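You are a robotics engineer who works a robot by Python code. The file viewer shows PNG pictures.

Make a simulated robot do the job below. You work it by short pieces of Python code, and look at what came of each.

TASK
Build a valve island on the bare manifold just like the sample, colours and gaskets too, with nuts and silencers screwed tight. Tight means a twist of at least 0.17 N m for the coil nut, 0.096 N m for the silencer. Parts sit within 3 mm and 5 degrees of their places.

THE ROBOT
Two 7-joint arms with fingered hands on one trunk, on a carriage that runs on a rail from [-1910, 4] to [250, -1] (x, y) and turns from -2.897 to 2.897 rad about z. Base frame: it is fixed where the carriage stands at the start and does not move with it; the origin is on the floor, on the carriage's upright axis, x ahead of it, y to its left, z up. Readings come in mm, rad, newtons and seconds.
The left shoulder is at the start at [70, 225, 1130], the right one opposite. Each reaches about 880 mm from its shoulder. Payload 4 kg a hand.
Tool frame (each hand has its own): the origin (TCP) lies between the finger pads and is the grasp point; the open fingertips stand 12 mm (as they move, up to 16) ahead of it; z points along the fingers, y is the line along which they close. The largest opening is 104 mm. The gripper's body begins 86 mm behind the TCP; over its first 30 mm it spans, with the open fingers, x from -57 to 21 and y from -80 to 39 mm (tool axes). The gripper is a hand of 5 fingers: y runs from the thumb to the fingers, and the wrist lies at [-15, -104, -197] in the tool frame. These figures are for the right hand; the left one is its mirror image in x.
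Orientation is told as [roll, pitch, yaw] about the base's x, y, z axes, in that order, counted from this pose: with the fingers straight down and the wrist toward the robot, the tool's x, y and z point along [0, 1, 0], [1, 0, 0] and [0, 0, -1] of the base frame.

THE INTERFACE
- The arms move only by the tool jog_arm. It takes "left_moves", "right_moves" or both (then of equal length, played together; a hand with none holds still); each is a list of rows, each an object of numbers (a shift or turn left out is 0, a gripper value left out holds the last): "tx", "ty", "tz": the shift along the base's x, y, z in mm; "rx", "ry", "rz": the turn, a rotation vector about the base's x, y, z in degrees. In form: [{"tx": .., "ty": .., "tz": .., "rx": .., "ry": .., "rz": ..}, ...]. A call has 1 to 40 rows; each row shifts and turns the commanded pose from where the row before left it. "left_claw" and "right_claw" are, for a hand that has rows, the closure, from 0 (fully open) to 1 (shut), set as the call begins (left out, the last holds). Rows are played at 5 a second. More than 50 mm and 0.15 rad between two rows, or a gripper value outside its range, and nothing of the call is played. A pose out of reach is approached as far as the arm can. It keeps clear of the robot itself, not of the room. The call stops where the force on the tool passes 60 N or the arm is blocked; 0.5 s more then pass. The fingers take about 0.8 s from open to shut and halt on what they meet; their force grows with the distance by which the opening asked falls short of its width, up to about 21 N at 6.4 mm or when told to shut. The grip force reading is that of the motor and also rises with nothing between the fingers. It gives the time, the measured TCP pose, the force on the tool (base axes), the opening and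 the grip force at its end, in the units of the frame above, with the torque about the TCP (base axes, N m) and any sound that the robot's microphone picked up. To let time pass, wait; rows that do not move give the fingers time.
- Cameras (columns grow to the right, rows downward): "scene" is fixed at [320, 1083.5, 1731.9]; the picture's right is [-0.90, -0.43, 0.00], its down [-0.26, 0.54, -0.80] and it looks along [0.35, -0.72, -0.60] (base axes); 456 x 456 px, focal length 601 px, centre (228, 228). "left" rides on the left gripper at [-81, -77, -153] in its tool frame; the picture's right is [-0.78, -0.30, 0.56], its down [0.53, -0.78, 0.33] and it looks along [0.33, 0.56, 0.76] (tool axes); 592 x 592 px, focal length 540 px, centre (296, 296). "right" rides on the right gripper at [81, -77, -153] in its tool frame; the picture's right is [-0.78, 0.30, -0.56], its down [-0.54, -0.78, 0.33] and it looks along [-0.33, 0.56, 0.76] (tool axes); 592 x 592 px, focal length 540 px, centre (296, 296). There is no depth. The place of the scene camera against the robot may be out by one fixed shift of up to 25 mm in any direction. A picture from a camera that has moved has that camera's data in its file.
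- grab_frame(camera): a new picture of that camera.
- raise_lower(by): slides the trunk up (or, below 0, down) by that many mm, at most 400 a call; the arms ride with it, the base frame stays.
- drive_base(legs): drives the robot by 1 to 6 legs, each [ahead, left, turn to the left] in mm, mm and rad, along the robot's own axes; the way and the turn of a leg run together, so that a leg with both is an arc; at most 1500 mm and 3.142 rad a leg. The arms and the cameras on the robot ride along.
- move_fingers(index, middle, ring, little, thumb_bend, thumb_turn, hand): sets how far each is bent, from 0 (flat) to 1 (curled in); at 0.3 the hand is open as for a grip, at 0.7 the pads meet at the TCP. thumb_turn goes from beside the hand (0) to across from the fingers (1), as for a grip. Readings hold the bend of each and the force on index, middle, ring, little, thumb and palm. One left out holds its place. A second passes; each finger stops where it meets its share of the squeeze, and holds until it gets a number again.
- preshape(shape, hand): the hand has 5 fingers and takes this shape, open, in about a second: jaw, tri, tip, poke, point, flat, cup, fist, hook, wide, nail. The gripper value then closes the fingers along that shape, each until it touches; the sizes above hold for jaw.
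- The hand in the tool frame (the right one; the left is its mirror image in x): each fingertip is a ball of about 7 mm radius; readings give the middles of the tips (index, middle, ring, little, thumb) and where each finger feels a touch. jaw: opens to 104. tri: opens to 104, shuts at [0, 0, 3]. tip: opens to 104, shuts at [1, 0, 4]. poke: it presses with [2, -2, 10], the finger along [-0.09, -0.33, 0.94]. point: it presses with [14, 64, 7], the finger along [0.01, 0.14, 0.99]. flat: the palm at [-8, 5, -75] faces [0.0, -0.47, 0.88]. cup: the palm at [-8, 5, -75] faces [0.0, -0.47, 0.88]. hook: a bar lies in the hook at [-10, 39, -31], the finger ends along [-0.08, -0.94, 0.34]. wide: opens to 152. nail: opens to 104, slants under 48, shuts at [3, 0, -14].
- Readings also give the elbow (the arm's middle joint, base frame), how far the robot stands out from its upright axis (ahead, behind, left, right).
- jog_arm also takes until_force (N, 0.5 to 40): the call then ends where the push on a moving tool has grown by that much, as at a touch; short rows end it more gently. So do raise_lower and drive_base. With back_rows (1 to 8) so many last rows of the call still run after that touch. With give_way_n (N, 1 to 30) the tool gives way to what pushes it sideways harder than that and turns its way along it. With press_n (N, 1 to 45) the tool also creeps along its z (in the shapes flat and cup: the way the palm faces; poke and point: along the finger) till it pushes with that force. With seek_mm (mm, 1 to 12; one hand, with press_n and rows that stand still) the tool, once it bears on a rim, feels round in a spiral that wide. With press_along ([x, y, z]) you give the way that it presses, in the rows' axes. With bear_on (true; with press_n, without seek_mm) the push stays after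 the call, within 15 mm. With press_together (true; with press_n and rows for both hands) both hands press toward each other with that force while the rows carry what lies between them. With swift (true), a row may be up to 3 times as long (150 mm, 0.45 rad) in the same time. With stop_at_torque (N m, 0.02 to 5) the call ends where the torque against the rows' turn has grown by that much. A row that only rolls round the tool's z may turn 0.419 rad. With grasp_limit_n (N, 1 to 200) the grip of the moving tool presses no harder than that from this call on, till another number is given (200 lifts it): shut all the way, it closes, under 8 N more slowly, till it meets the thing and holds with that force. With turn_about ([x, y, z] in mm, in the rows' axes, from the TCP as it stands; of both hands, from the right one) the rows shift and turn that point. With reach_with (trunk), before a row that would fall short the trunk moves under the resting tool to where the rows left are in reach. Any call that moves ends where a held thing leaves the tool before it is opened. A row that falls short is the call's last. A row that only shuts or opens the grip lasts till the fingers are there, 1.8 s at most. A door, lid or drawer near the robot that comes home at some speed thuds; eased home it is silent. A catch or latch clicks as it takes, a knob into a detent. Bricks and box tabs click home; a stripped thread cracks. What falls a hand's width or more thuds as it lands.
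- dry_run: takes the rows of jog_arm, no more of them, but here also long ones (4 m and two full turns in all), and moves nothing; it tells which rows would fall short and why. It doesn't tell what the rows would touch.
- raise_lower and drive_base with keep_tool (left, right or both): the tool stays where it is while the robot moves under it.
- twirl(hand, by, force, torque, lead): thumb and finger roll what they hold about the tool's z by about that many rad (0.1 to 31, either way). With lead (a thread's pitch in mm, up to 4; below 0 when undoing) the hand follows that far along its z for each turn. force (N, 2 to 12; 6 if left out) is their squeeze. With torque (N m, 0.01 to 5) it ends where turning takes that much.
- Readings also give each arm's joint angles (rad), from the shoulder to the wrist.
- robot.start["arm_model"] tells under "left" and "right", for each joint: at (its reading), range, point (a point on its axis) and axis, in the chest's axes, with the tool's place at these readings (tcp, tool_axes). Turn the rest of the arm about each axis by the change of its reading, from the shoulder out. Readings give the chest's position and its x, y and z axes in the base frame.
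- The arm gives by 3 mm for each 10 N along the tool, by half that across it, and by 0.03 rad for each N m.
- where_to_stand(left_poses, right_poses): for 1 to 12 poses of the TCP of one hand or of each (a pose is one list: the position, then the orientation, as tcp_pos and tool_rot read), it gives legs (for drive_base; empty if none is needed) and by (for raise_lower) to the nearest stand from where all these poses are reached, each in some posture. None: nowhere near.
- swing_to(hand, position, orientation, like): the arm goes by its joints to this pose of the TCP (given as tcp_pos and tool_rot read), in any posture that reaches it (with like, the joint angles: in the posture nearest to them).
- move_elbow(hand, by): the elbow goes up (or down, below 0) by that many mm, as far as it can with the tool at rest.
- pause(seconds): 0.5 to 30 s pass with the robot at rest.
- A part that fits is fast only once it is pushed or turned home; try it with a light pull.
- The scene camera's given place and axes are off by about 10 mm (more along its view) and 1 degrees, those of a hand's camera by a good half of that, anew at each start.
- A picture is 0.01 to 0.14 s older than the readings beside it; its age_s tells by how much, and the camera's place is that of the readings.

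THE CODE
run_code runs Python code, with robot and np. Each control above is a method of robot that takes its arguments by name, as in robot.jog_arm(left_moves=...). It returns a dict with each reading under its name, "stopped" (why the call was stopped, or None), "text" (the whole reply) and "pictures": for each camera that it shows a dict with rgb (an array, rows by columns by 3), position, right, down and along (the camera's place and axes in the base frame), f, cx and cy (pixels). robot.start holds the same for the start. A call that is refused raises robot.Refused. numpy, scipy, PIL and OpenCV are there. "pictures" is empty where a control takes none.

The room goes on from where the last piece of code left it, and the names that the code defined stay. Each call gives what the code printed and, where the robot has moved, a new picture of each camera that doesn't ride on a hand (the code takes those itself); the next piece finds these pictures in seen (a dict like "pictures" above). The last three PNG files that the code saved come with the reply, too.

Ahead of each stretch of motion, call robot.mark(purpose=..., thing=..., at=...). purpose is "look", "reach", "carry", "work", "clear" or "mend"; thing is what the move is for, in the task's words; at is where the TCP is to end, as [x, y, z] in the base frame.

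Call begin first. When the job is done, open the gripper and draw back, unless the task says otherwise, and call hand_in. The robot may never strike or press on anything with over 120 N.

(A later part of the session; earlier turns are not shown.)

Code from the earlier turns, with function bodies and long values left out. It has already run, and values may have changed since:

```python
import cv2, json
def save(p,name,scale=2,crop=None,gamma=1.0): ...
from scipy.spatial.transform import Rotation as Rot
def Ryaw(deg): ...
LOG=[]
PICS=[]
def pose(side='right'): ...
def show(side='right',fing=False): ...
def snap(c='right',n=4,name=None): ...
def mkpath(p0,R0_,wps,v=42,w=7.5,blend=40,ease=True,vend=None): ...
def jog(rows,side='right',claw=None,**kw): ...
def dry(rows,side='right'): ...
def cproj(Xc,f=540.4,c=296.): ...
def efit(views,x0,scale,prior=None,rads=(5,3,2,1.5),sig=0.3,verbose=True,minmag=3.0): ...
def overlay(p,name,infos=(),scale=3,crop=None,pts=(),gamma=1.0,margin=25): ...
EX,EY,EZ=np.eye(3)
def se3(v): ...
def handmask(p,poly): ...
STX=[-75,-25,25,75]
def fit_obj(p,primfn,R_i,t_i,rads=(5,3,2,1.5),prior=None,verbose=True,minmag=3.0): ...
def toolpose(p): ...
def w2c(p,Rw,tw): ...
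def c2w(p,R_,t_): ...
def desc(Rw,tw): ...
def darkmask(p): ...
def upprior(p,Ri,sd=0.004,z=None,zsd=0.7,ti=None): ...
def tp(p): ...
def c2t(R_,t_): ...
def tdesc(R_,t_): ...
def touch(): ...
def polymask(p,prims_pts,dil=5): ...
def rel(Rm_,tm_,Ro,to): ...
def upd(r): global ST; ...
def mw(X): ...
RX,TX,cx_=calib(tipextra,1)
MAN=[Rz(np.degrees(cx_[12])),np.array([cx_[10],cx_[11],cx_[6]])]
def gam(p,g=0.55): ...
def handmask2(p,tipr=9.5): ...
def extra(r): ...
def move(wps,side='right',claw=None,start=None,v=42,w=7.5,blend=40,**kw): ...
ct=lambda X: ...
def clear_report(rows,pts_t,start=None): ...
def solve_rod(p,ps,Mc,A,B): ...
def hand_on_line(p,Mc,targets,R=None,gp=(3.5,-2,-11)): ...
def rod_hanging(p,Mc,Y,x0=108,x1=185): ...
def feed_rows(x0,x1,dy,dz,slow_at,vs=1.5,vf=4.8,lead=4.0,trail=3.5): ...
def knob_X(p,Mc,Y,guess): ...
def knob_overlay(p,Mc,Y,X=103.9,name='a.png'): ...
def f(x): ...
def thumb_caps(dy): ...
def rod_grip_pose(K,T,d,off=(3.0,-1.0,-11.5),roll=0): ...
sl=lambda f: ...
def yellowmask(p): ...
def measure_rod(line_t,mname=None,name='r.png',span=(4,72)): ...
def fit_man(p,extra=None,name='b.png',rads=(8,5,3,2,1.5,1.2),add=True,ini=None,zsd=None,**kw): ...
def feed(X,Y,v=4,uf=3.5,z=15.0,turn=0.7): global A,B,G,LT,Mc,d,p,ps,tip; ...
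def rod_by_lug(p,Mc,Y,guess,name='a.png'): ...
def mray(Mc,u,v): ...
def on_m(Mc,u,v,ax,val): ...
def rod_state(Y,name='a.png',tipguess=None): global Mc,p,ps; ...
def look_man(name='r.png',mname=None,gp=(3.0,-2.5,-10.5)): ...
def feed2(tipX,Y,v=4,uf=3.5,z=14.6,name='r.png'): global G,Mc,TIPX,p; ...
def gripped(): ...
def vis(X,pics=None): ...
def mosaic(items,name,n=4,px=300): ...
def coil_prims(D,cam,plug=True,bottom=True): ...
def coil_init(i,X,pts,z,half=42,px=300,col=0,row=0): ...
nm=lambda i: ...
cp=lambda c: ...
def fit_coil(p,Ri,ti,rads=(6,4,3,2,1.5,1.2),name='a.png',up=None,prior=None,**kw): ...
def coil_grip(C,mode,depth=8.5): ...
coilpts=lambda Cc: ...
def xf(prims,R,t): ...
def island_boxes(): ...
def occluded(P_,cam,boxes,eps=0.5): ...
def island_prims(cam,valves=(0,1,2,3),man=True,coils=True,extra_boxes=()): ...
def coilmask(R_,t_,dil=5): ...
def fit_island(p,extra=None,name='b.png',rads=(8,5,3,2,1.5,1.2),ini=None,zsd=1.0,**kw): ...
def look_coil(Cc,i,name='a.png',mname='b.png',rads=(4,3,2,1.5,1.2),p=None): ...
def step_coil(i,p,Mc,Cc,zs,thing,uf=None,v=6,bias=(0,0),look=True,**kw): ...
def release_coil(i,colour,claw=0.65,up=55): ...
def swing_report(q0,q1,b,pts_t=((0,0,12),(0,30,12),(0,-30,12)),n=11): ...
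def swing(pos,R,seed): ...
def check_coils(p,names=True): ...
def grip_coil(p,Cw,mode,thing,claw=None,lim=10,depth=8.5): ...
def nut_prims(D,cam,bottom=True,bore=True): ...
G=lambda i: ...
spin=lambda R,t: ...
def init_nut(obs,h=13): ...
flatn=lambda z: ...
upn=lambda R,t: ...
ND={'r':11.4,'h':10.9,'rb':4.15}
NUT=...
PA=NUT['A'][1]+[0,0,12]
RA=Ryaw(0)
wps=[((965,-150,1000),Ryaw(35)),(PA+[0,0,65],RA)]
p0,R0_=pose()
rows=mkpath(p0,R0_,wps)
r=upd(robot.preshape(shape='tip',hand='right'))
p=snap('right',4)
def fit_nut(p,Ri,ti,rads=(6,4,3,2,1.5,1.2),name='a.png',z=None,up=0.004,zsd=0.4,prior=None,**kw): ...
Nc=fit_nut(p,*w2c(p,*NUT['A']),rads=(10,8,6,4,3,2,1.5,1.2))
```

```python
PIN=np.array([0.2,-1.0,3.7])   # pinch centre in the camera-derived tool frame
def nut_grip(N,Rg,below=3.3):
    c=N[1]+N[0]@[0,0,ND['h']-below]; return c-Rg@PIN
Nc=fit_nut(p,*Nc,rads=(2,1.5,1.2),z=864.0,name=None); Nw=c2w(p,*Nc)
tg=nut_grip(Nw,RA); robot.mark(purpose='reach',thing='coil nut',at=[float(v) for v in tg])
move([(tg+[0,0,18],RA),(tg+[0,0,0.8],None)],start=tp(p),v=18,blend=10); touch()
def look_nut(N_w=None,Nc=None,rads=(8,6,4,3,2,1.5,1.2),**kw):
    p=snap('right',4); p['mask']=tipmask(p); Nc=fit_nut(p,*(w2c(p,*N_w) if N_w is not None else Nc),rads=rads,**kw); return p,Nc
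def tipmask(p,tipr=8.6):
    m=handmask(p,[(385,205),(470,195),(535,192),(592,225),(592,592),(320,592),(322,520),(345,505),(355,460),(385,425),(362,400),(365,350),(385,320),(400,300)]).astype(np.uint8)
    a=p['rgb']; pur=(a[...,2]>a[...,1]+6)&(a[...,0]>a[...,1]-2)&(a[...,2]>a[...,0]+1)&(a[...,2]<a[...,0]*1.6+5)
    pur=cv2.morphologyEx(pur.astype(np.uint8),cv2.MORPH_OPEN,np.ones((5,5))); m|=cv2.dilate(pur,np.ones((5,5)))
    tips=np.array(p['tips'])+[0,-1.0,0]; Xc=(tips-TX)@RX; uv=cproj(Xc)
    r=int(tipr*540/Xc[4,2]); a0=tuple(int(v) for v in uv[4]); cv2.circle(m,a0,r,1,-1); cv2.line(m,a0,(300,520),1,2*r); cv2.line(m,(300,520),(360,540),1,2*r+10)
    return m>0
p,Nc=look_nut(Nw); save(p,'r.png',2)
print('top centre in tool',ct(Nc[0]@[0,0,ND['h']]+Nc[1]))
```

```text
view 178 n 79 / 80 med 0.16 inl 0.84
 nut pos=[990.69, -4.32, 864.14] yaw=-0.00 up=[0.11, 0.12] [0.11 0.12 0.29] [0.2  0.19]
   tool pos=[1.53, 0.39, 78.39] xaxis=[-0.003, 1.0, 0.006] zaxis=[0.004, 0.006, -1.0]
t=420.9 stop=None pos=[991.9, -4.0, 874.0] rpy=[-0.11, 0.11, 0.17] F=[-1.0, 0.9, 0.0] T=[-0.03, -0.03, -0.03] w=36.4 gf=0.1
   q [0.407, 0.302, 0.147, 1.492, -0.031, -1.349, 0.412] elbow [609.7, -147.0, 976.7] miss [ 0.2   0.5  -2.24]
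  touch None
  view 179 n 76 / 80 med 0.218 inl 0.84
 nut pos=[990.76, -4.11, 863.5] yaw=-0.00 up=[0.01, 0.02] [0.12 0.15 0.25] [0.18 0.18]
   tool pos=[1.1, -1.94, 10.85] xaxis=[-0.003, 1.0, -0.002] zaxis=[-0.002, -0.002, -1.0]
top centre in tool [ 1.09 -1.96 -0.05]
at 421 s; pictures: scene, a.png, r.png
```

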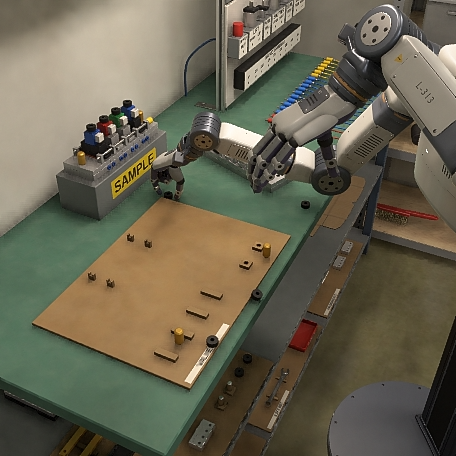

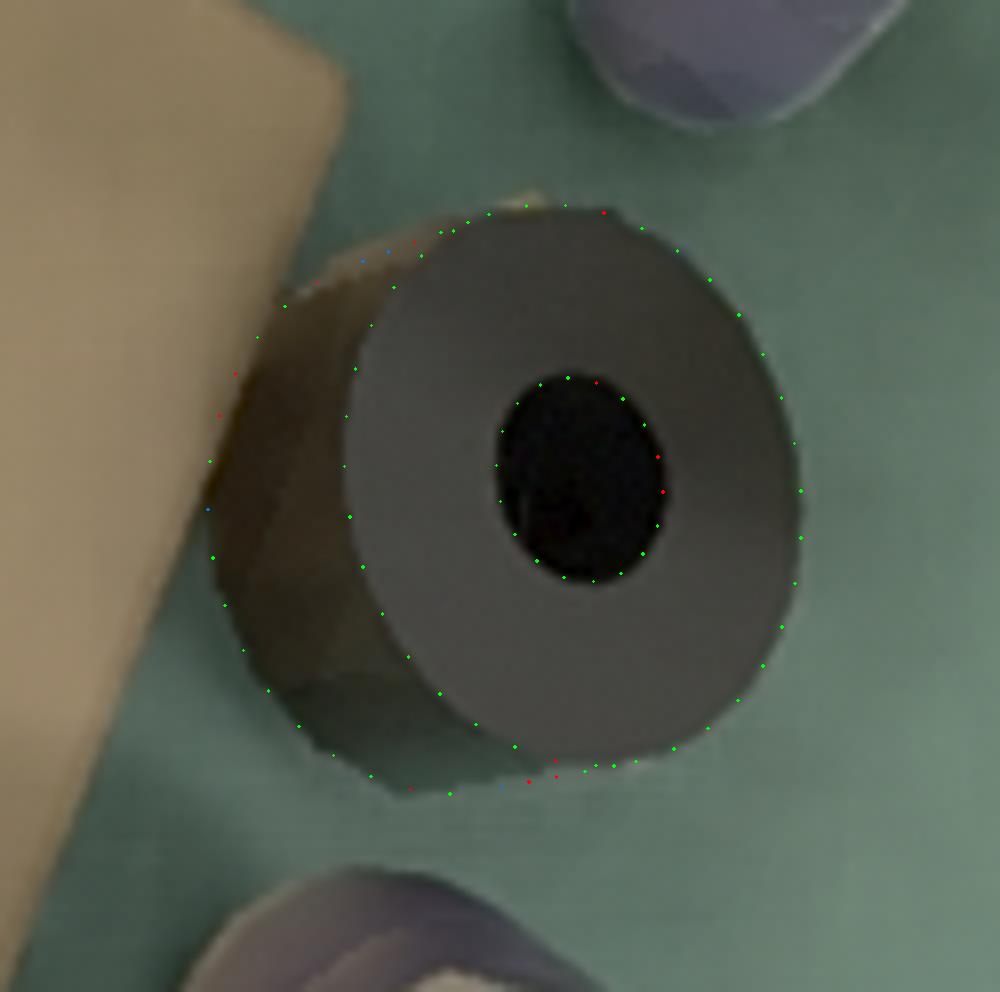

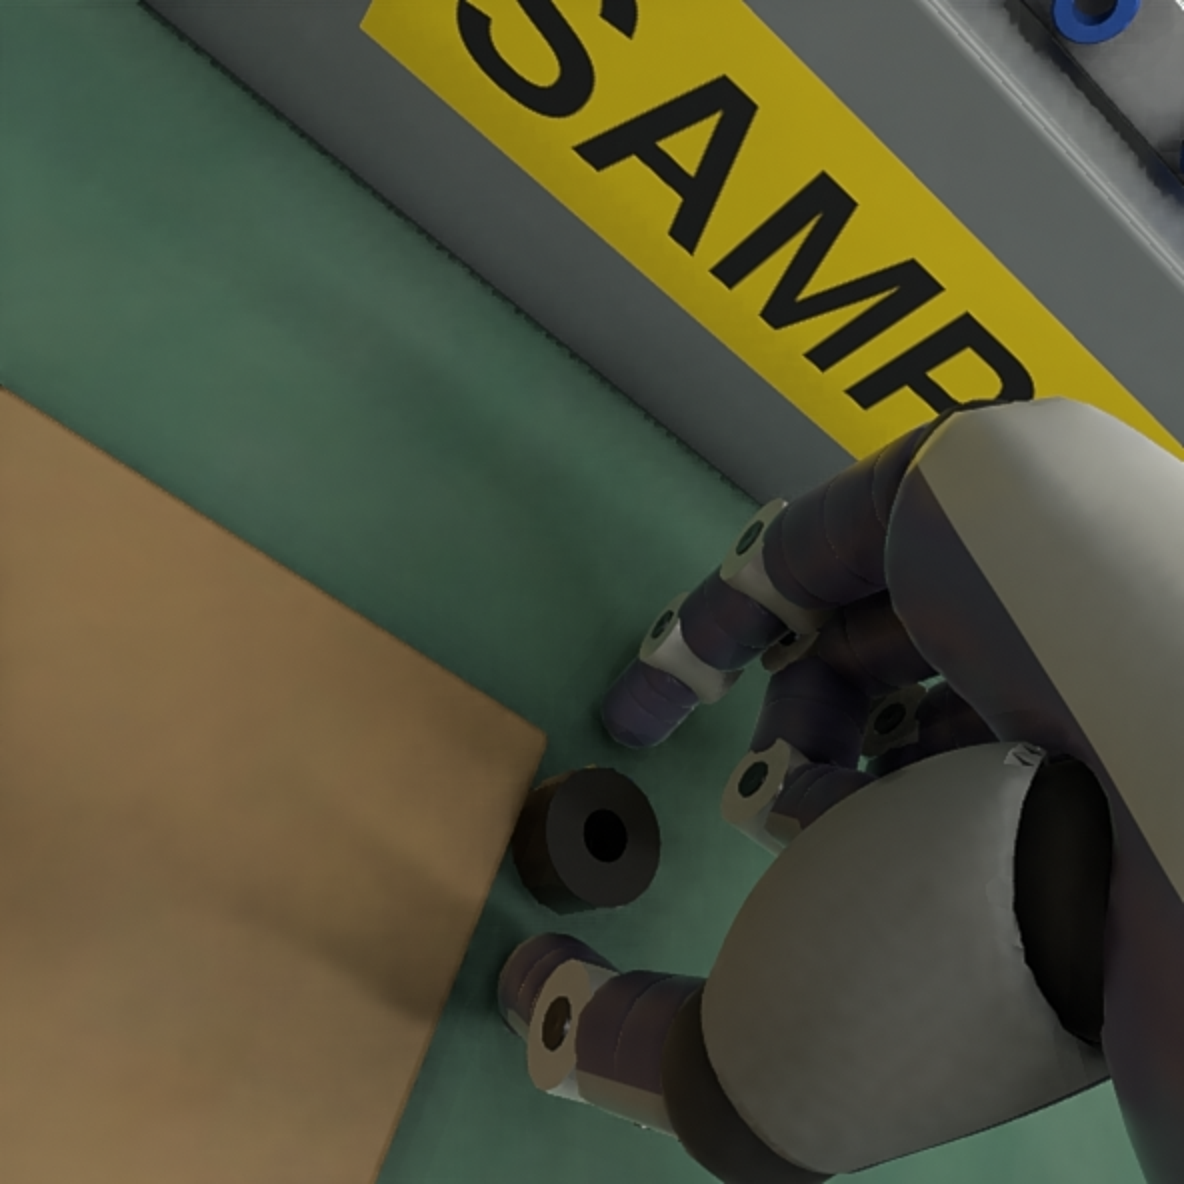

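```python
r=jog([{}]*3,claw=1.0,grasp_limit_n=6); show(fing=True); touch()
p,Nc=look_nut(Nc=Nc,up=None); save(p,'r.png',2)
print('top centre in tool',ct(Nc[0]@[0,0,ND['h']]+Nc[1]))
```

```text
t=422.9 stop=None pos=[991.6, -4.1, 874.0] rpy=[-0.11, 0.11, 0.17] F=[0.0, 0.4, -0.3] T=[-0.03, -0.02, 0.02] w=20.3 gf=5.6
  tips=[[0.0, 16.4, 4.1], [-8.5, -3.1, -54.8], [-24.7, -8.3, -62.6], [-35.9, -6.4, -68.1], [0.1, -18.0, 2.8]] ff=[5.3, 0.1, 0.0, 0.1, 5.2, 0.0] bend=[0.63, 0.99, 1.0, 1.0, 0.62, 1.0] q=[0.405, 0.302, 0.148, 1.494, -0.031, -1.351, 0.412] elbow=[609.9, -144.0, 974.1]
  touch [[0.7, 11.2, 3.6], None, None, None, [1.2, -12.5, 3.3]]
  view 180 n 62 / 80 med 0.262 inl 0.81
 nut pos=[991.53, -4.74, 862.5] yaw=-0.00 up=[0.04, 1.83] [0.17 0.18 0.31] [0.31 0.4 ]
   tool pos=[0.58, -0.87, 11.85] xaxis=[-0.003, 1.0, -0.001] zaxis=[0.03, -0.001, -1.0]
top centre in tool [ 0.91 -0.88  0.95]
at 423 s; pictures: scene, a.png, r.png
```

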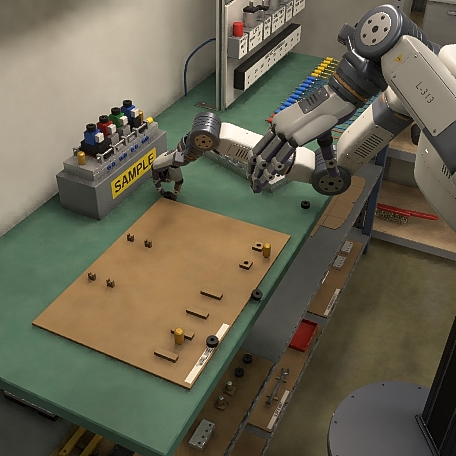

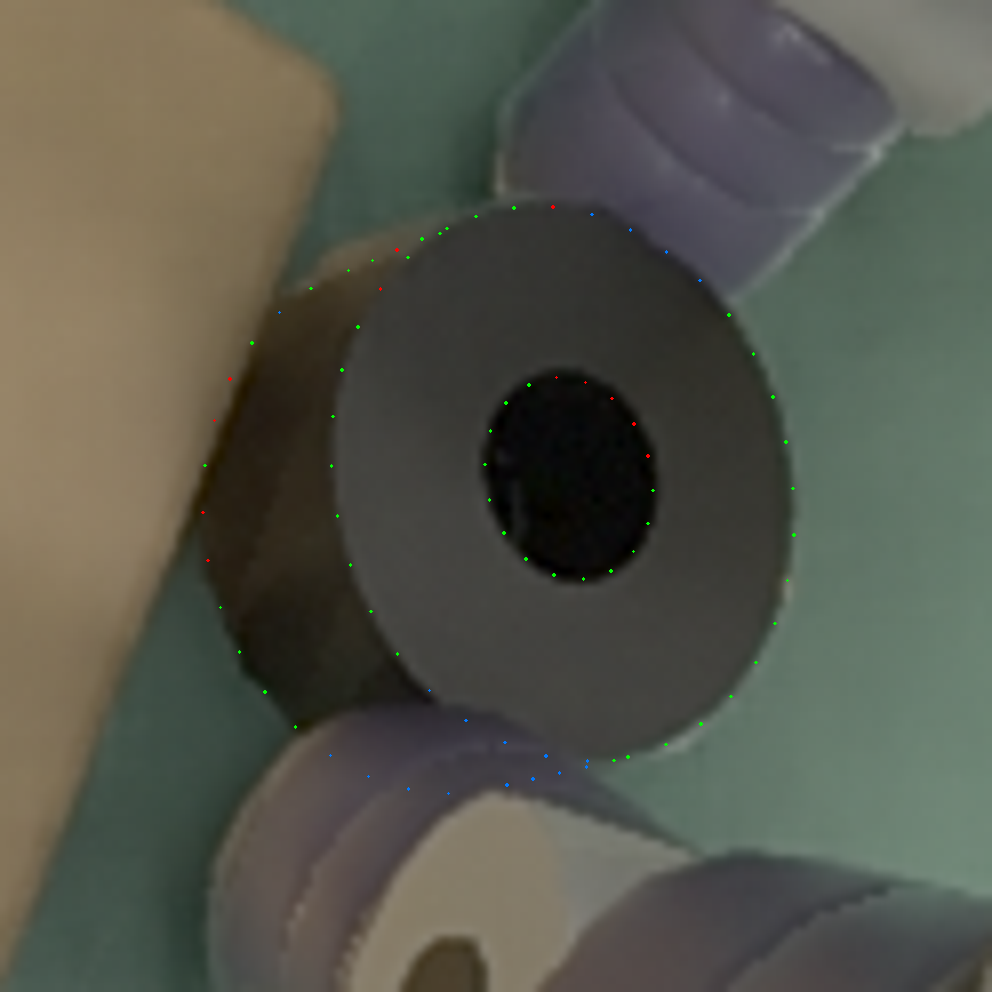

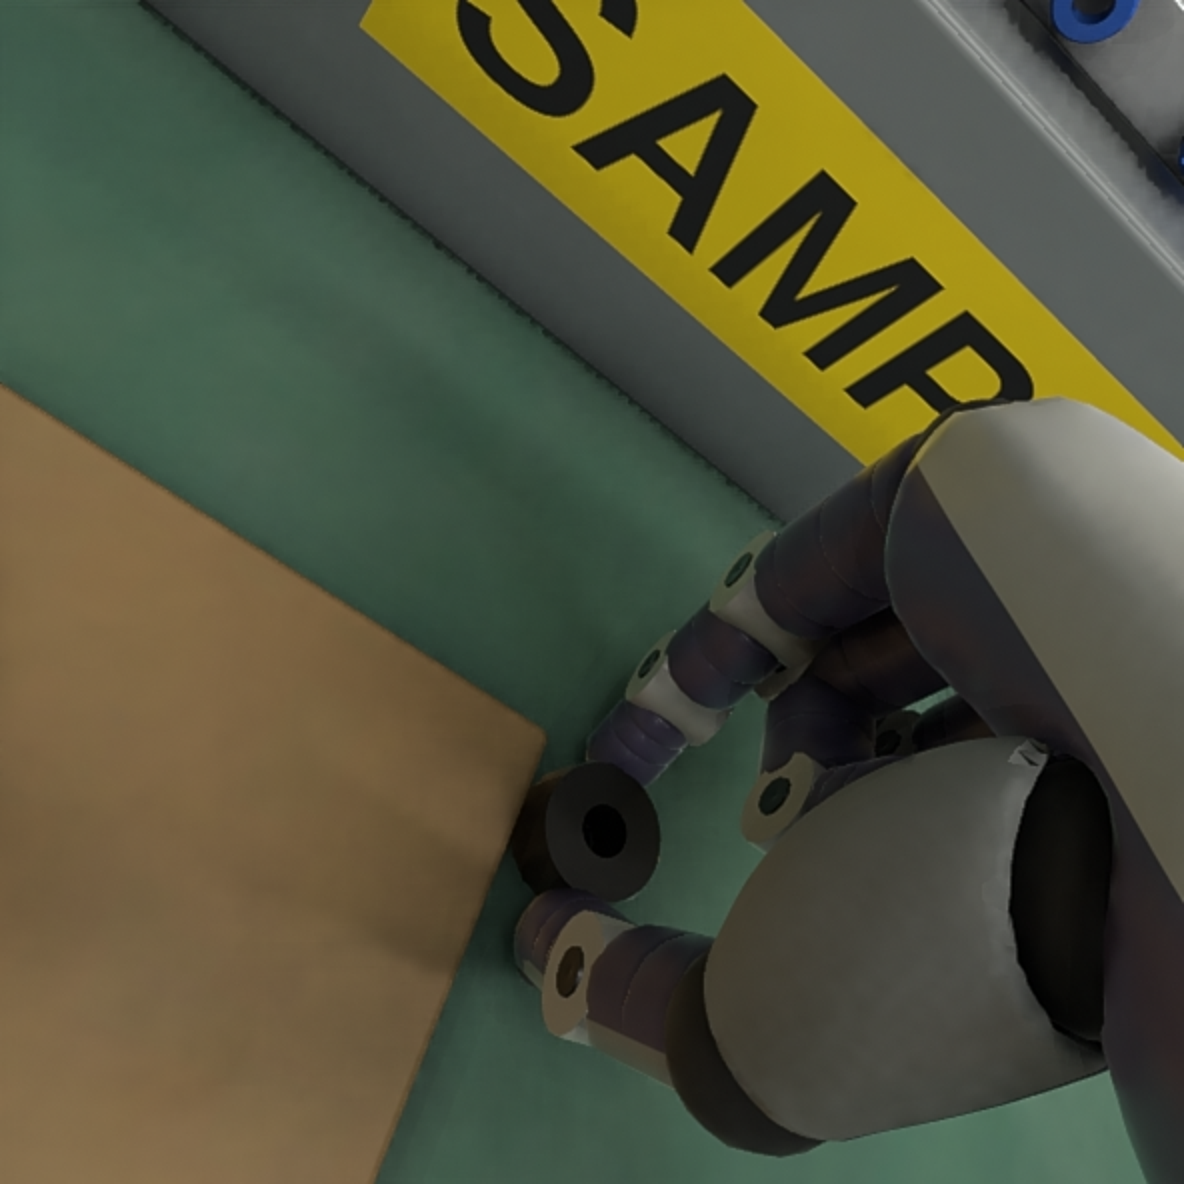

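```python
def nut_tool_for(Nc,yaw,X_man,Mw=None):
    Mw=MAN if Mw is None else Mw
    Rt=Ryaw(yaw); Ro,to=c2t(*Nc); return Mw[0]@np.array(X_man,float)+Mw[1]-Rt@to,Rt
def pin_prior(Ri,ti,ztop=0.0,zsd=0.3,tilt=0.02):
    def pr(x):
        dR,dt=se3(x); Ro,to=c2t(Ri@dR,ti+Ri@dt); top=to+Ro[:,2]*ND['h']; return np.r_[(top[2]-ztop)/zsd,Ro[:2,2]/tilt]
    return pr
Nc=fit_nut(p,*Nc,rads=(2,1.5,1.2),prior=pin_prior(*Nc,ztop=0.0,zsd=0.15,tilt=0.005))
pt,Rt=nut_tool_for(Nc,65,(75,0,88)); print(pt)
p0,R0_=pose(); wps=[(p0+[0,-3,35],None),((975,-90,995),Ryaw(25)),(pt+[0,0,6],Rt),(pt,None)]
nutpts=[[0,0,13],[12,0,13],[-12,0,13],[0,25,12],[0,-25,12],[0,62,-40]]
rows=mkpath(p0,R0_,wps); print(dry(rows)['text'][:100]); clear_report(rows,nutpts)
```

```text
view 180 n 59 / 80 med 0.254 inl 0.81
 nut pos=[991.18, -3.95, 863.46] yaw=0.00 up=[-0.21, 0.43] [0.08 0.09 0.14] [0.21 0.24]
   tool pos=[1.37, -1.22, 10.89] xaxis=[-0.003, 1.0, -0.005] zaxis=[0.006, -0.005, -1.0]
[ 950.17 -259.27  989.97]
every row is in reach
right fingertips at the last pose, as now bent (base frame): [[958.0, -244.0, 
[992.  -5. 887.] [ 0.42  0.31  0.15  1.52 -0.03 -1.39  0.41] 0.0 [ 613. -145.  976.] held: sample 29 man 198 zmin 874 | hand: sample 46 man 144 | arm: man 134
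[989. -19. 921.] [ 0.42  0.35  0.18  1.6   0.06 -1.47  0.32] 0.0 [ 622. -158.  981.] held: sample 32 man 184 zmin 908 | hand: sample 45 man 148 | arm: man 138
[984. -44. 947.] [ 0.4   0.43  0.23  1.67  0.21 -1.51  0.18] 0.0 [ 626. -184.  987.] held: sample 38 man 157 zmin 934 | hand: sample 44 man 146 | arm: man 128
[979. -69. 974.] [ 0.38  0.5   0.3   1.71  0.37 -1.56  0.04] 0.0 [ 632. -208.  996.] held: sample 45 man 134 zmin 960 | hand: sample 44 man 141 | arm: man 127
[974. -96. 994.] [ 0.37  0.57  0.37  1.72  0.53 -1.6  -0.11] 0.0 [ 637. -230. 1006.] held: sample 53 man 115 zmin 981 | hand: sample 44 man 142 | arm: man 130
[ 970. -127.  995.] [ 0.32  0.62  0.46  1.69  0.67 -1.61 -0.28] 0.0 [ 633. -251. 1011.] held: sample 62 man 88 zmin 982 | hand: sample 45 man 132 | arm: man 135
[ 965. -159.  995.] [ 0.29  0.66  0.54  1.64  0.8  -1.64 -0.45] 0.0 [ 630. -270. 1017.] held: sample 72 man 67 zmin 982 | hand: sample 48 man 129 | arm: man 145
[ 960. -191.  996.] [ 0.26  0.71  0.6   1.57  0.92 -1.67 -0.63] 0.0 [ 629. -287. 1026.] held: sample 82 man 44 zmin 983 | hand: sample 59 man 129 | arm: man 159
[ 956. -223.  996.] [ 0.24  0.77  0.66  1.48  1.02 -1.72 -0.81] 0.0 [ 630. -303. 1037.] held: sample 93 man 19 zmin 983 | hand: sample 76 man 122 | arm: man 174
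[ 951. -253.  995.] [ 0.23  0.82  0.69  1.38  1.09 -1.78 -0.98] 0.0 [ 633. -317. 1050.] held: sample 109 man 16 zmin 982 | hand: sample 96 man 112 | arm: man 190
[ 950. -259.  990.] [ 0.22  0.83  0.7   1.35  1.11 -1.78 -1.02] 0.0 [ 632. -319. 1052.] held: sample 113 man 11 zmin 977 | hand: sample 100 man 107 | arm: man 192
at 423 s; pictures: scene, a.png
```

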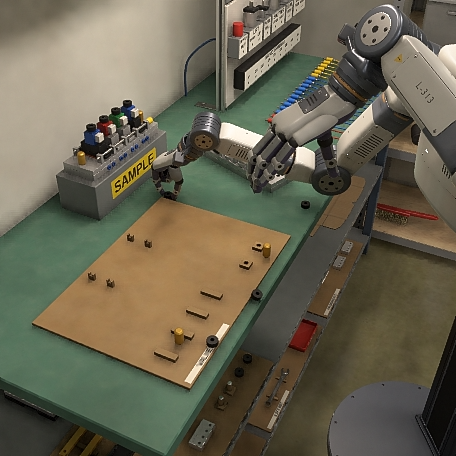

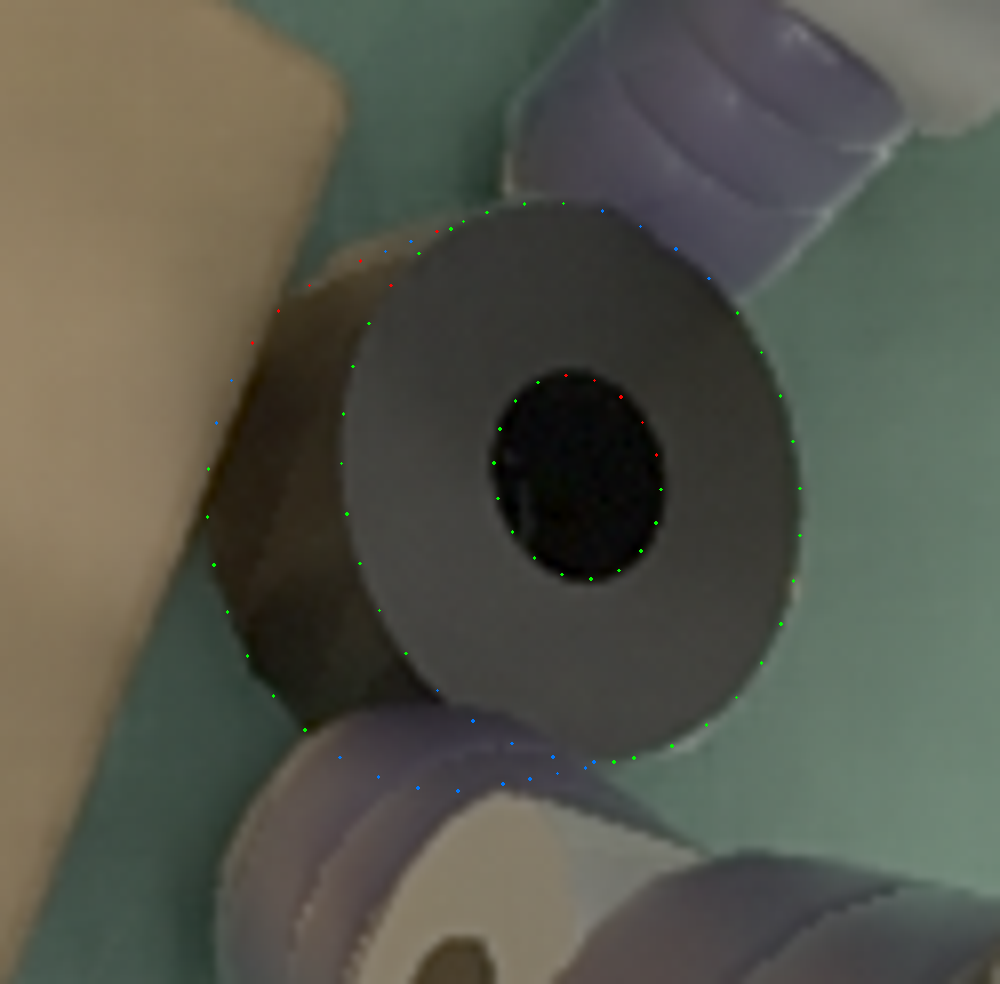

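```python
robot.mark(purpose='carry',thing='coil nut',at=[float(v) for v in pt])
move(wps,v=38); touch(); assert gripped()
p=snap('right',5); p['mask']=tipmask(p); save(p,'r.png',2)
Nc=fit_nut(p,*Nc,rads=(4,3,2,1.5,1.2),prior=pin_prior(*Nc,ztop=0.0,zsd=0.4,tilt=0.03))
def nutmask(R_,t_,dil=5):
    a=np.linspace(0,2*np.pi,24); g=np.vstack([np.stack([12*np.cos(a),12*np.sin(a),0*a+z],1) for z in(-1.3,11)]); return polymask(None,cproj(g@R_.T+t_),dil)
Mc=fit_island(p,nutmask(*Nc),name='b.png',valves=(),coils=False,zsd=0.7); print('nut in manifold',desc(*rel(*Mc,*Nc)))
```

```text
t=425.8 stop=None pos=[949.8, -258.5, 988.9] rpy=[0.17, 0.29, 64.92] F=[0.2, 0.5, -0.7] T=[0.0, 0.02, -0.01] w=20.3 gf=6.3
   q [0.208, 0.843, 0.677, 1.349, 1.131, -1.761, -1.009] elbow [631.2, -322.9, 1052.7] miss [-0.37  0.77 -1.07]
  touch [[0.9, 11.3, 3.6], None, None, None, [1.3, -12.8, 2.2]]
  view 181 n 55 / 80 med 0.214 inl 0.93
 nut pos=[948.4, -258.96, 978.93] yaw=64.71 up=[-0.12, -0.62] [0.13 0.14 0.23] [0.31 0.41]
   tool pos=[1.57, -1.17, 10.84] xaxis=[-0.003, 1.0, -0.015] zaxis=[0.001, -0.015, -1.0]
  view 181 n 79 / 130 med 0.191 inl 0.86
 island pos=[878.17, -234.93, 890.59] yaw=-20.04 up=[-0.03, -0.04] [0.05 0.05 0.16] [0.11 0.08 0.04]
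nut in manifold pos=[74.24, 1.58, 88.32] yaw=84.75 up=[0.12, -0.57]
at 426 s; pictures: scene, r.png, a.png, b.png
```

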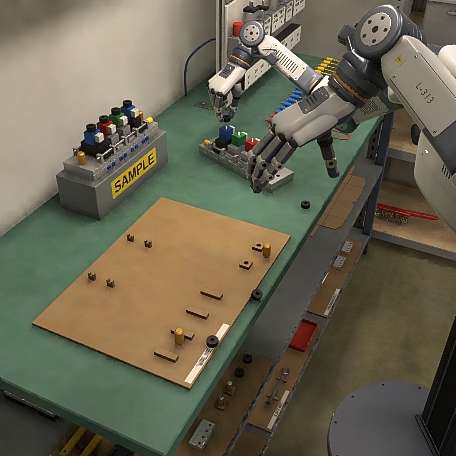

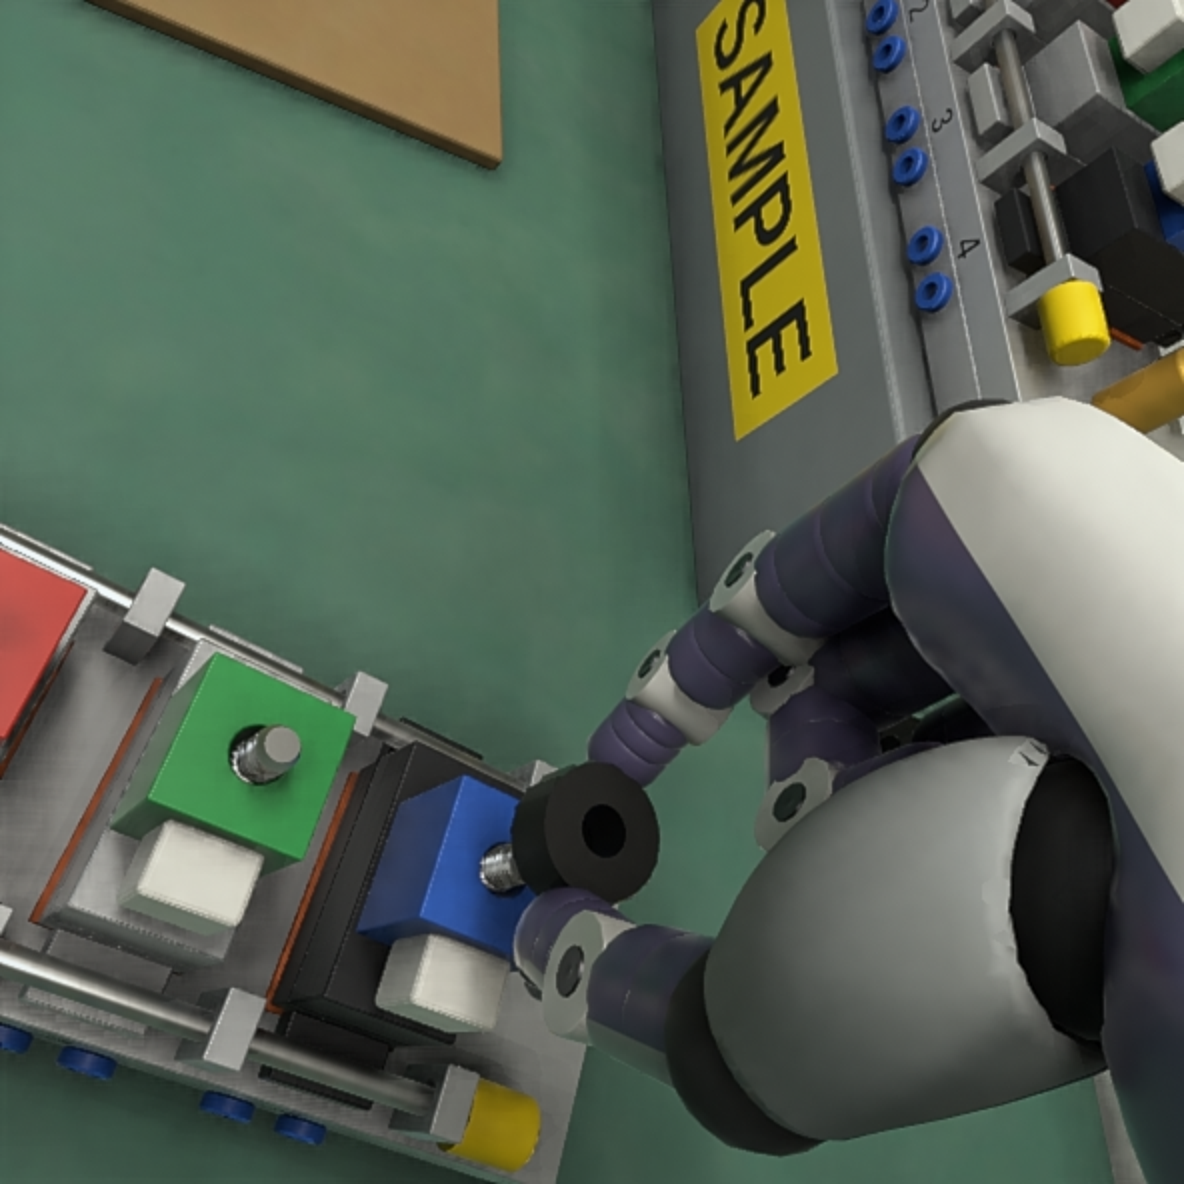

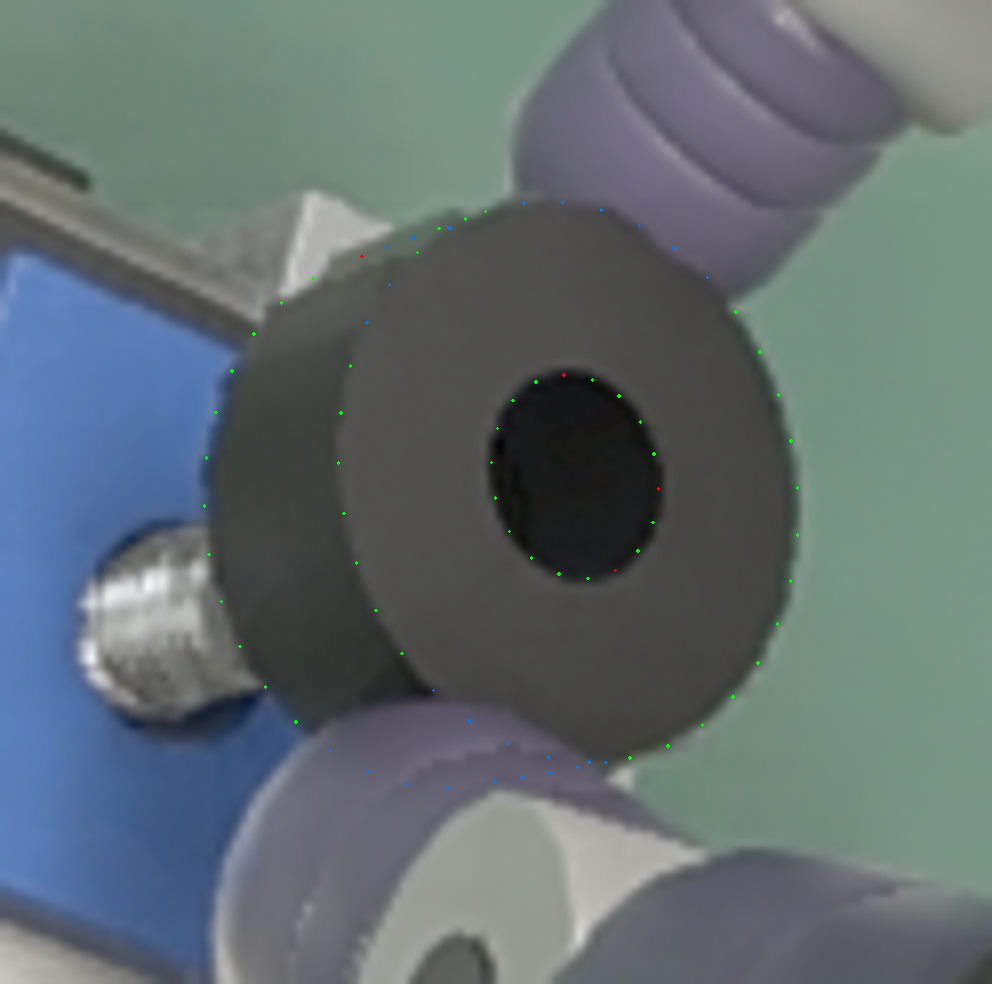

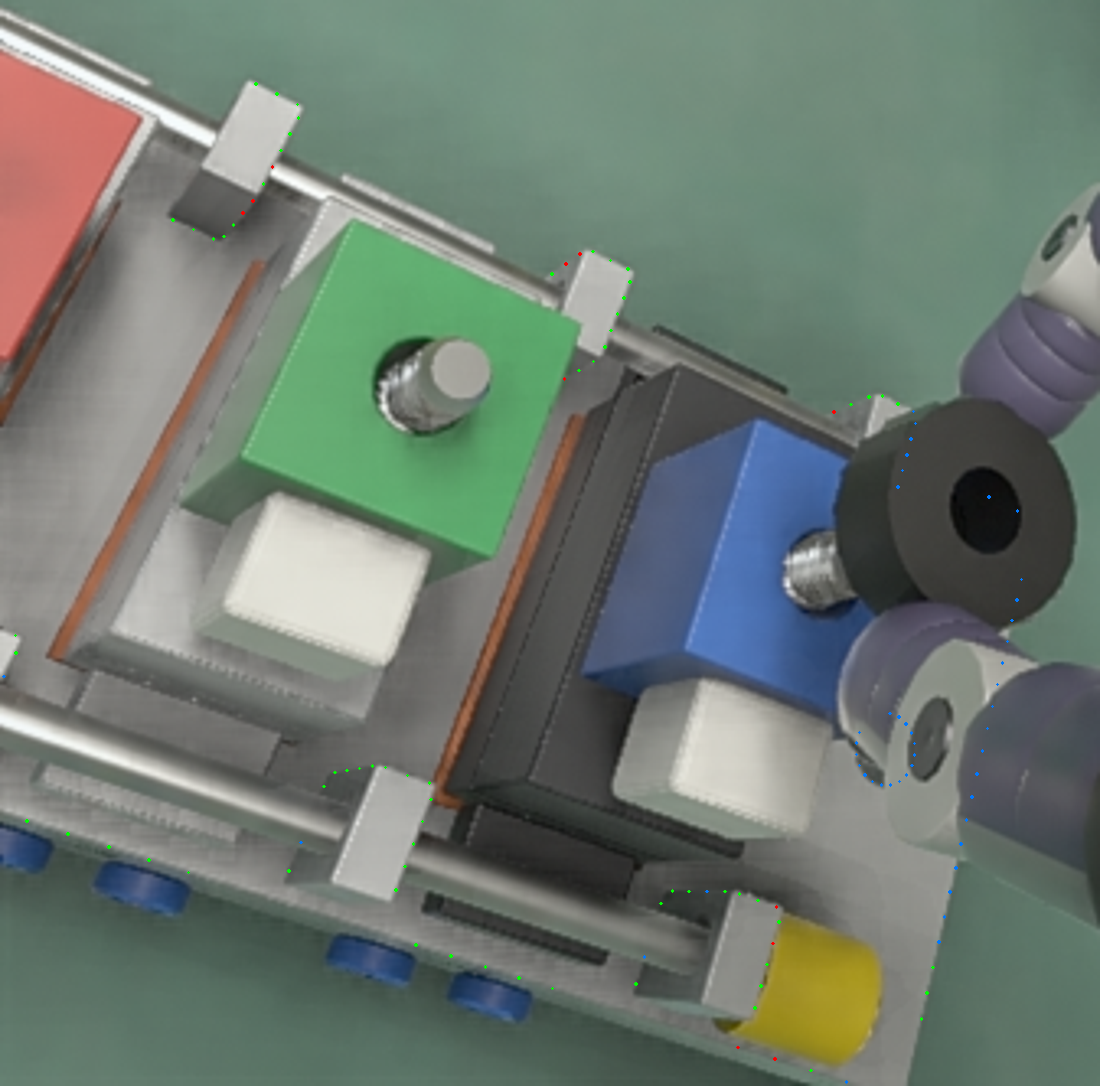

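```python
import io,contextlib
def quiet(f,*a,**k):
    with contextlib.redirect_stdout(io.StringIO()): return f(*a,**k)
MF={}
for idx in [148,151,152,155,156,159,161,162,163,166,168,173,174,175,176,177,181]:
    q=PICS[idx]
    if q.get('mask') is None: q['mask']=darkmask(q)
    MF[idx]=quiet(fit_island,q,None,name=None,valves=(),coils=False,zsd=1.0)
STEM={}
for i in range(4):
    obs=[]
    for idx,Mq in MF.items():
        q=PICS[idx]; c=np.array([STX[i],0.3,74.6]); uv=cproj(Mq[0]@c+Mq[1])
        if (uv<12).any() or (uv>580).any(): continue
        if idx in(151,152) and i==3 or idx==159 and i==2 or idx==166 and i==1 or idx==181 and i==3: continue
        if q['mask'][int(uv[1]),int(uv[0])]: continue
        qq=gam(q,0.8); qq['mask']=None
        def fn(x,Mq=Mq): return [('C',c+[x[0],x[1],0],EX,EY,x[2],20)],Mq[0],Mq[1]
        x,sd,inf=efit([(qq,fn)],[0,0,2.95],[1,1,1],prior=lambda x:[(x[2]-2.95)/0.05],rads=(4,3,2,1.5,1.2),verbose=False,minmag=2)
        inl=(np.abs(inf[0]['e'])<0.5)[inf[0]['ok']].sum()
        cam=-Mq[0].T@Mq[1]; X=c+[x[0],x[1],0]
        print(i,idx,X.round(2),'inl',inl,'dir',((cam-X)/np.linalg.norm(cam-X)).round(2))
        if inl>=14: obs.append((cam,(X-cam)/np.linalg.norm(X-cam)))
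    A=np.zeros((3,3)); b_=np.zeros(3)
    for o,d in obs: M_=np.eye(3)-np.outer(d,d); A+=M_; b_+=M_@o
    A[2,2]+=0.3; b_[2]+=0.3*74.6
    if obs: STEM[i]=np.linalg.solve(A,b_); print('=> stem',i,STEM[i].round(2))
```

```text
0 166 [-75.38   0.33  74.6 ] inl 19 dir [-0.09  0.4   0.91]
0 168 [-75.39   0.35  74.6 ] inl 20 dir [-0.1   0.4   0.91]
0 173 [-74.68   0.89  74.6 ] inl 20 dir [-0.47 -0.47  0.74]
=> stem 0 [-75.3    0.52  75.03]
1 159 [-25.3   -0.76  74.6 ] inl 14 dir [-0.07  0.42  0.91]
1 162 [-25.41  -0.68  74.6 ] inl 16 dir [-0.12  0.53  0.84]
1 163 [-25.26  -0.79  74.6 ] inl 20 dir [-0.08  0.39  0.92]
1 168 [-25.19  -0.33  74.6 ] inl 20 dir [-0.32  0.38  0.86]
1 174 [-25.57   0.71  74.6 ] inl 20 dir [ 0.14 -0.46  0.87]
1 175 [-25.49   0.48  74.6 ] inl 20 dir [ 0.12 -0.49  0.86]
1 176 [-25.48   0.25  74.6 ] inl 15 dir [ 0.05 -0.43  0.9 ]
=> stem 1 [-25.42  -0.12  75.48]
2 151 [25.55 -0.18 74.6 ] inl 20 dir [-0.09  0.39  0.92]
2 152 [25.63 -0.24 74.6 ] inl 20 dir [-0.12  0.43  0.89]
2 161 [25.87 -0.17 74.6 ] inl 18 dir [-0.39  0.51  0.77]
2 162 [25.22  0.01 74.6 ] inl 20 dir [-0.4   0.48  0.78]
2 163 [25.32 -0.12 74.6 ] inl 20 dir [-0.3   0.37  0.88]
2 174 [25.23  1.07 74.6 ] inl 20 dir [-0.13 -0.47  0.87]
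2 175 [25.27  0.81 74.6 ] inl 20 dir [-0.21 -0.49  0.85]
2 176 [25.19  0.65 74.6 ] inl 20 dir [-0.29 -0.41  0.86]
2 177 [25.23  0.61 74.6 ] inl 20 dir [-0.22 -0.3   0.93]
2 181 [25.15  0.8  74.6 ] inl 20 dir [-0.2  -0.32  0.92]
=> stem 2 [25.15  0.36 75.37]
3 148 [74.89  0.84 74.6 ] inl 15 dir [-0.32 -0.08  0.94]
3 155 [75.12 -0.02 74.6 ] inl 18 dir [-0.41  0.51  0.76]
3 156 [75.38 -0.28 74.6 ] inl 19 dir [-0.41  0.52  0.75]
3 159 [75.31  0.13 74.6 ] inl 19 dir [-0.49  0.36  0.79]
3 163 [75.55  0.15 74.6 ] inl 12 dir [-0.48  0.34  0.81]
3 166 [75.69  0.28 74.6 ] inl 16 dir [-0.63  0.31  0.71]
3 168 [75.64  0.31 74.6 ] inl 18 dir [-0.63  0.31  0.71]
3 174 [75.58  1.27 74.6 ] inl 16 dir [-0.38 -0.44  0.82]
3 175 [75.58  0.99 74.6 ] inl 20 dir [-0.49 -0.44  0.76]
3 176 [75.61  0.93 74.6 ] inl 19 dir [-0.55 -0.36  0.75]
3 177 [75.59  0.76 74.6 ] inl 14 dir [-0.44 -0.27  0.86]
=> stem 3 [74.92  0.56 75.42]
at 426 s; pictures: none, as the robot has not moved
```

```python
STEM={0:np.array([-75.05,0.45,75.4]),1:np.array([-25.4,-0.1,75.4]),2:np.array([25.15,0.35,75.4]),3:np.array([74.95,0.55,75.4])}
def look_on(Nc,i,ztop=0.0,zsd=0.4,tilt=0.03,name='a.png',mname=None,coil=False,rads=(4,3,2,1.5,1.2),p=None):
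    if p is None: p=snap('right',5); p['mask']=tipmask(p)
    Nc=fit_nut(p,*Nc,rads=rads,prior=pin_prior(*Nc,ztop=ztop,zsd=zsd,tilt=tilt),name=name)
    Mc=quiet(fit_island,p,nutmask(*Nc),name=mname,valves=(),coils=False,zsd=0.7)
    R_,t_=rel(*Mc,*Nc); print(' manifold',desc(*c2w(p,*Mc))); print(' nut in manifold',desc(R_,t_),'off stem',(t_-STEM[i]).round(2))
    if coil:
        q=dict(p); q['mask']=p['mask']|nutmask(*Nc); check_coils(q,names=False)
    return p,Nc,Mc
def step_nut(i,p,Mc,Nc,zs,uf=None,v=5,bias=(0,0),level=True,**kw):
    Rt,tt=toolpose(p); Rmw,tmw=c2w(p,*Mc); Ro,to=c2t(*Nc)
    R=Rt
    if level:
        u=Rt@Ro[:,2]; ax=np.cross(u,[0,0,1]); R=Rot.from_rotvec(ax).as_matrix()@Rt
    wps=[(Rmw@np.array([STEM[i][0]+bias[0],STEM[i][1]+bias[1],z])+tmw-R@to,R) for z in zs]
    robot.mark(purpose='carry',thing='coil nut',at=[float(v) for v in wps[-1][0]])
    if uf is not None: kw['until_force']=uf
    move(wps,start=(tt,Rt),v=v,w=2,blend=2.5,**kw); touch()
step_nut(3,p,Mc,Nc,[82,79],level=False)
p,Nc,Mc=look_on(Nc,3)
```

```text
t=427.0 stop=None pos=[950.7, -260.7, 981.8] rpy=[0.17, 0.23, 64.86] F=[-0.9, -0.5, -0.1] T=[0.01, -0.01, 0.01] w=20.3 gf=6.0
   q [0.201, 0.838, 0.677, 1.337, 1.126, -1.745, -1.025] elbow [630.5, -323.0, 1051.6] miss [ 0.   -0.96  1.36]
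  touch [[0.3, 11.2, 4.0], None, None, None, [0.7, -13.1, 3.1]]
  view 182 n 54 / 80 med 0.215 inl 0.93
 nut pos=[948.72, -260.56, 971.45] yaw=64.62 up=[0.04, -0.98] [0.13 0.14 0.24] [0.31 0.41]
   tool pos=[1.65, -1.2, 10.74] xaxis=[-0.003, 1.0, -0.019] zaxis=[-0.004, -0.019, -1.0]
 manifold pos=[877.81, -234.68, 891.28] yaw=-20.03 up=[-0.07, -0.09]
 nut in manifold pos=[75.53, 0.13, 80.13] yaw=84.65 up=[0.4, -0.8] off stem [ 0.58 -0.42  4.73]
at 427 s; pictures: scene, a.png
```

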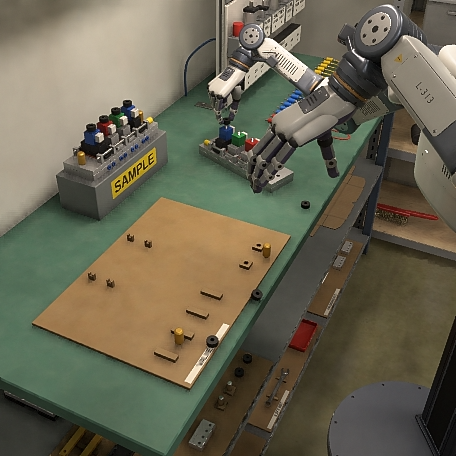

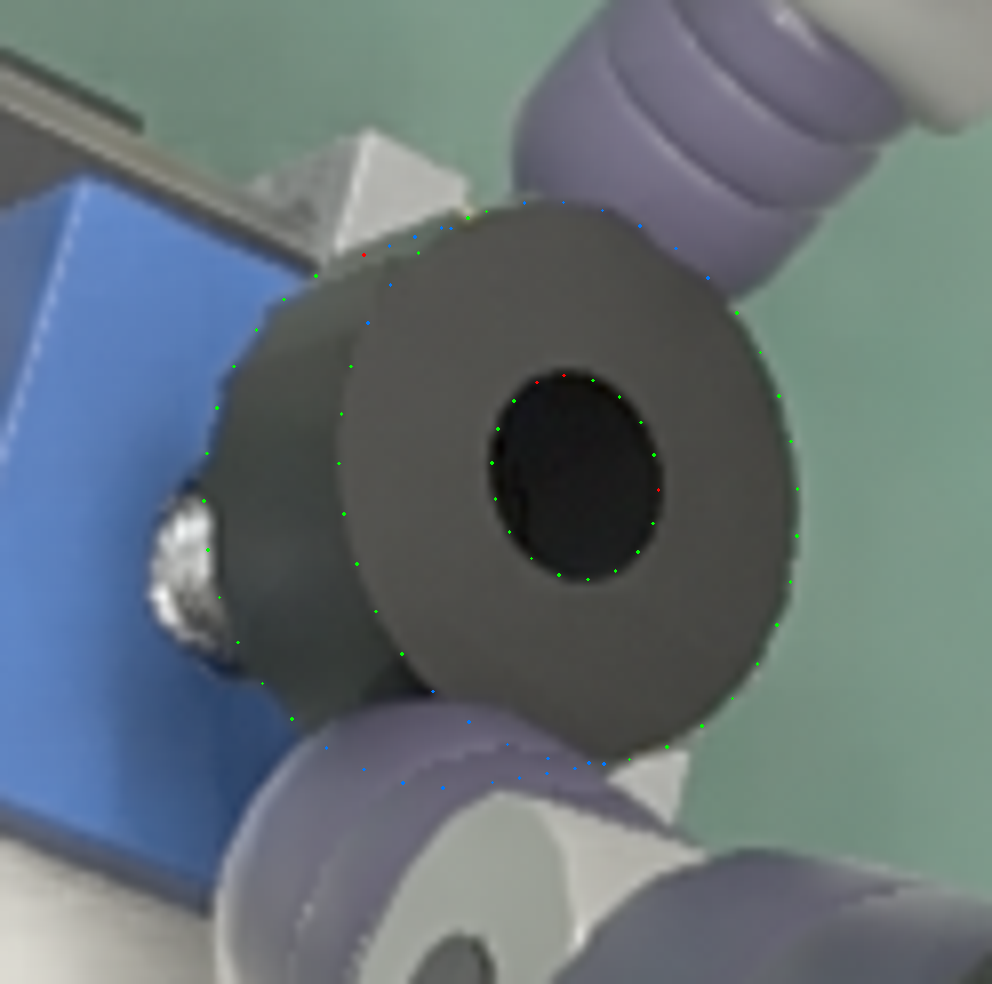

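```python
step_nut(3,p,Mc,Nc,[78,70.5],uf=3,v=2,bias=(0.2,-0.15),level=False)
p,Nc,Mc=look_on(Nc,3); show(fing=True)
```

```text
t=428.5 stop=None pos=[950.0, -259.4, 972.5] rpy=[0.23, 0.17, 64.86] F=[0.0, 0.1, 0.5] T=[0.01, -0.01, 0.01] w=20.0 gf=6.0
   q [0.192, 0.827, 0.675, 1.328, 1.121, -1.73, -1.038] elbow [626.7, -321.9, 1048.5] miss [-0.53  0.35 -0.05]
  touch [[1.7, 11.3, 3.9], None, None, None, [1.8, -12.1, 2.9]]
  view 183 n 57 / 80 med 0.202 inl 0.86
 nut pos=[948.38, -259.84, 961.8] yaw=64.74 up=[0.31, -0.28] [0.13 0.14 0.24] [0.31 0.4 ]
   tool pos=[1.68, -0.99, 10.74] xaxis=[-0.003, 1.0, -0.006] zaxis=[-0.003, -0.006, -1.0]
 manifold pos=[877.05, -234.79, 890.98] yaw=-19.94 up=[-0.0, 0.06]
 nut in manifold pos=[75.63, 0.7, 70.79] yaw=84.68 up=[0.41, -0.21] off stem [ 0.68  0.15 -4.61]
t=428.5 stop=None pos=[950.0, -259.4, 972.5] rpy=[0.23, 0.17, 64.86] F=[0.0, 0.1, 0.5] T=[0.01, -0.01, 0.01] w=20.0 gf=6.0
  tips=[[0.0, 16.4, 4.1], [-8.0, -2.4, -59.4], [-24.6, -4.7, -67.2], [-36.7, -6.0, -70.2], [0.1, -18.0, 2.8]] ff=[5.6, 0.1, 0.0, 0.0, 5.0, 0.0] bend=[0.63, 1.0, 1.0, 1.0, 0.62, 1.0] q=[0.192, 0.827, 0.675, 1.328, 1.121, -1.73, -1.038] elbow=[626.7, -321.9, 1048.5]
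at 429 s; pictures: scene, a.png
```

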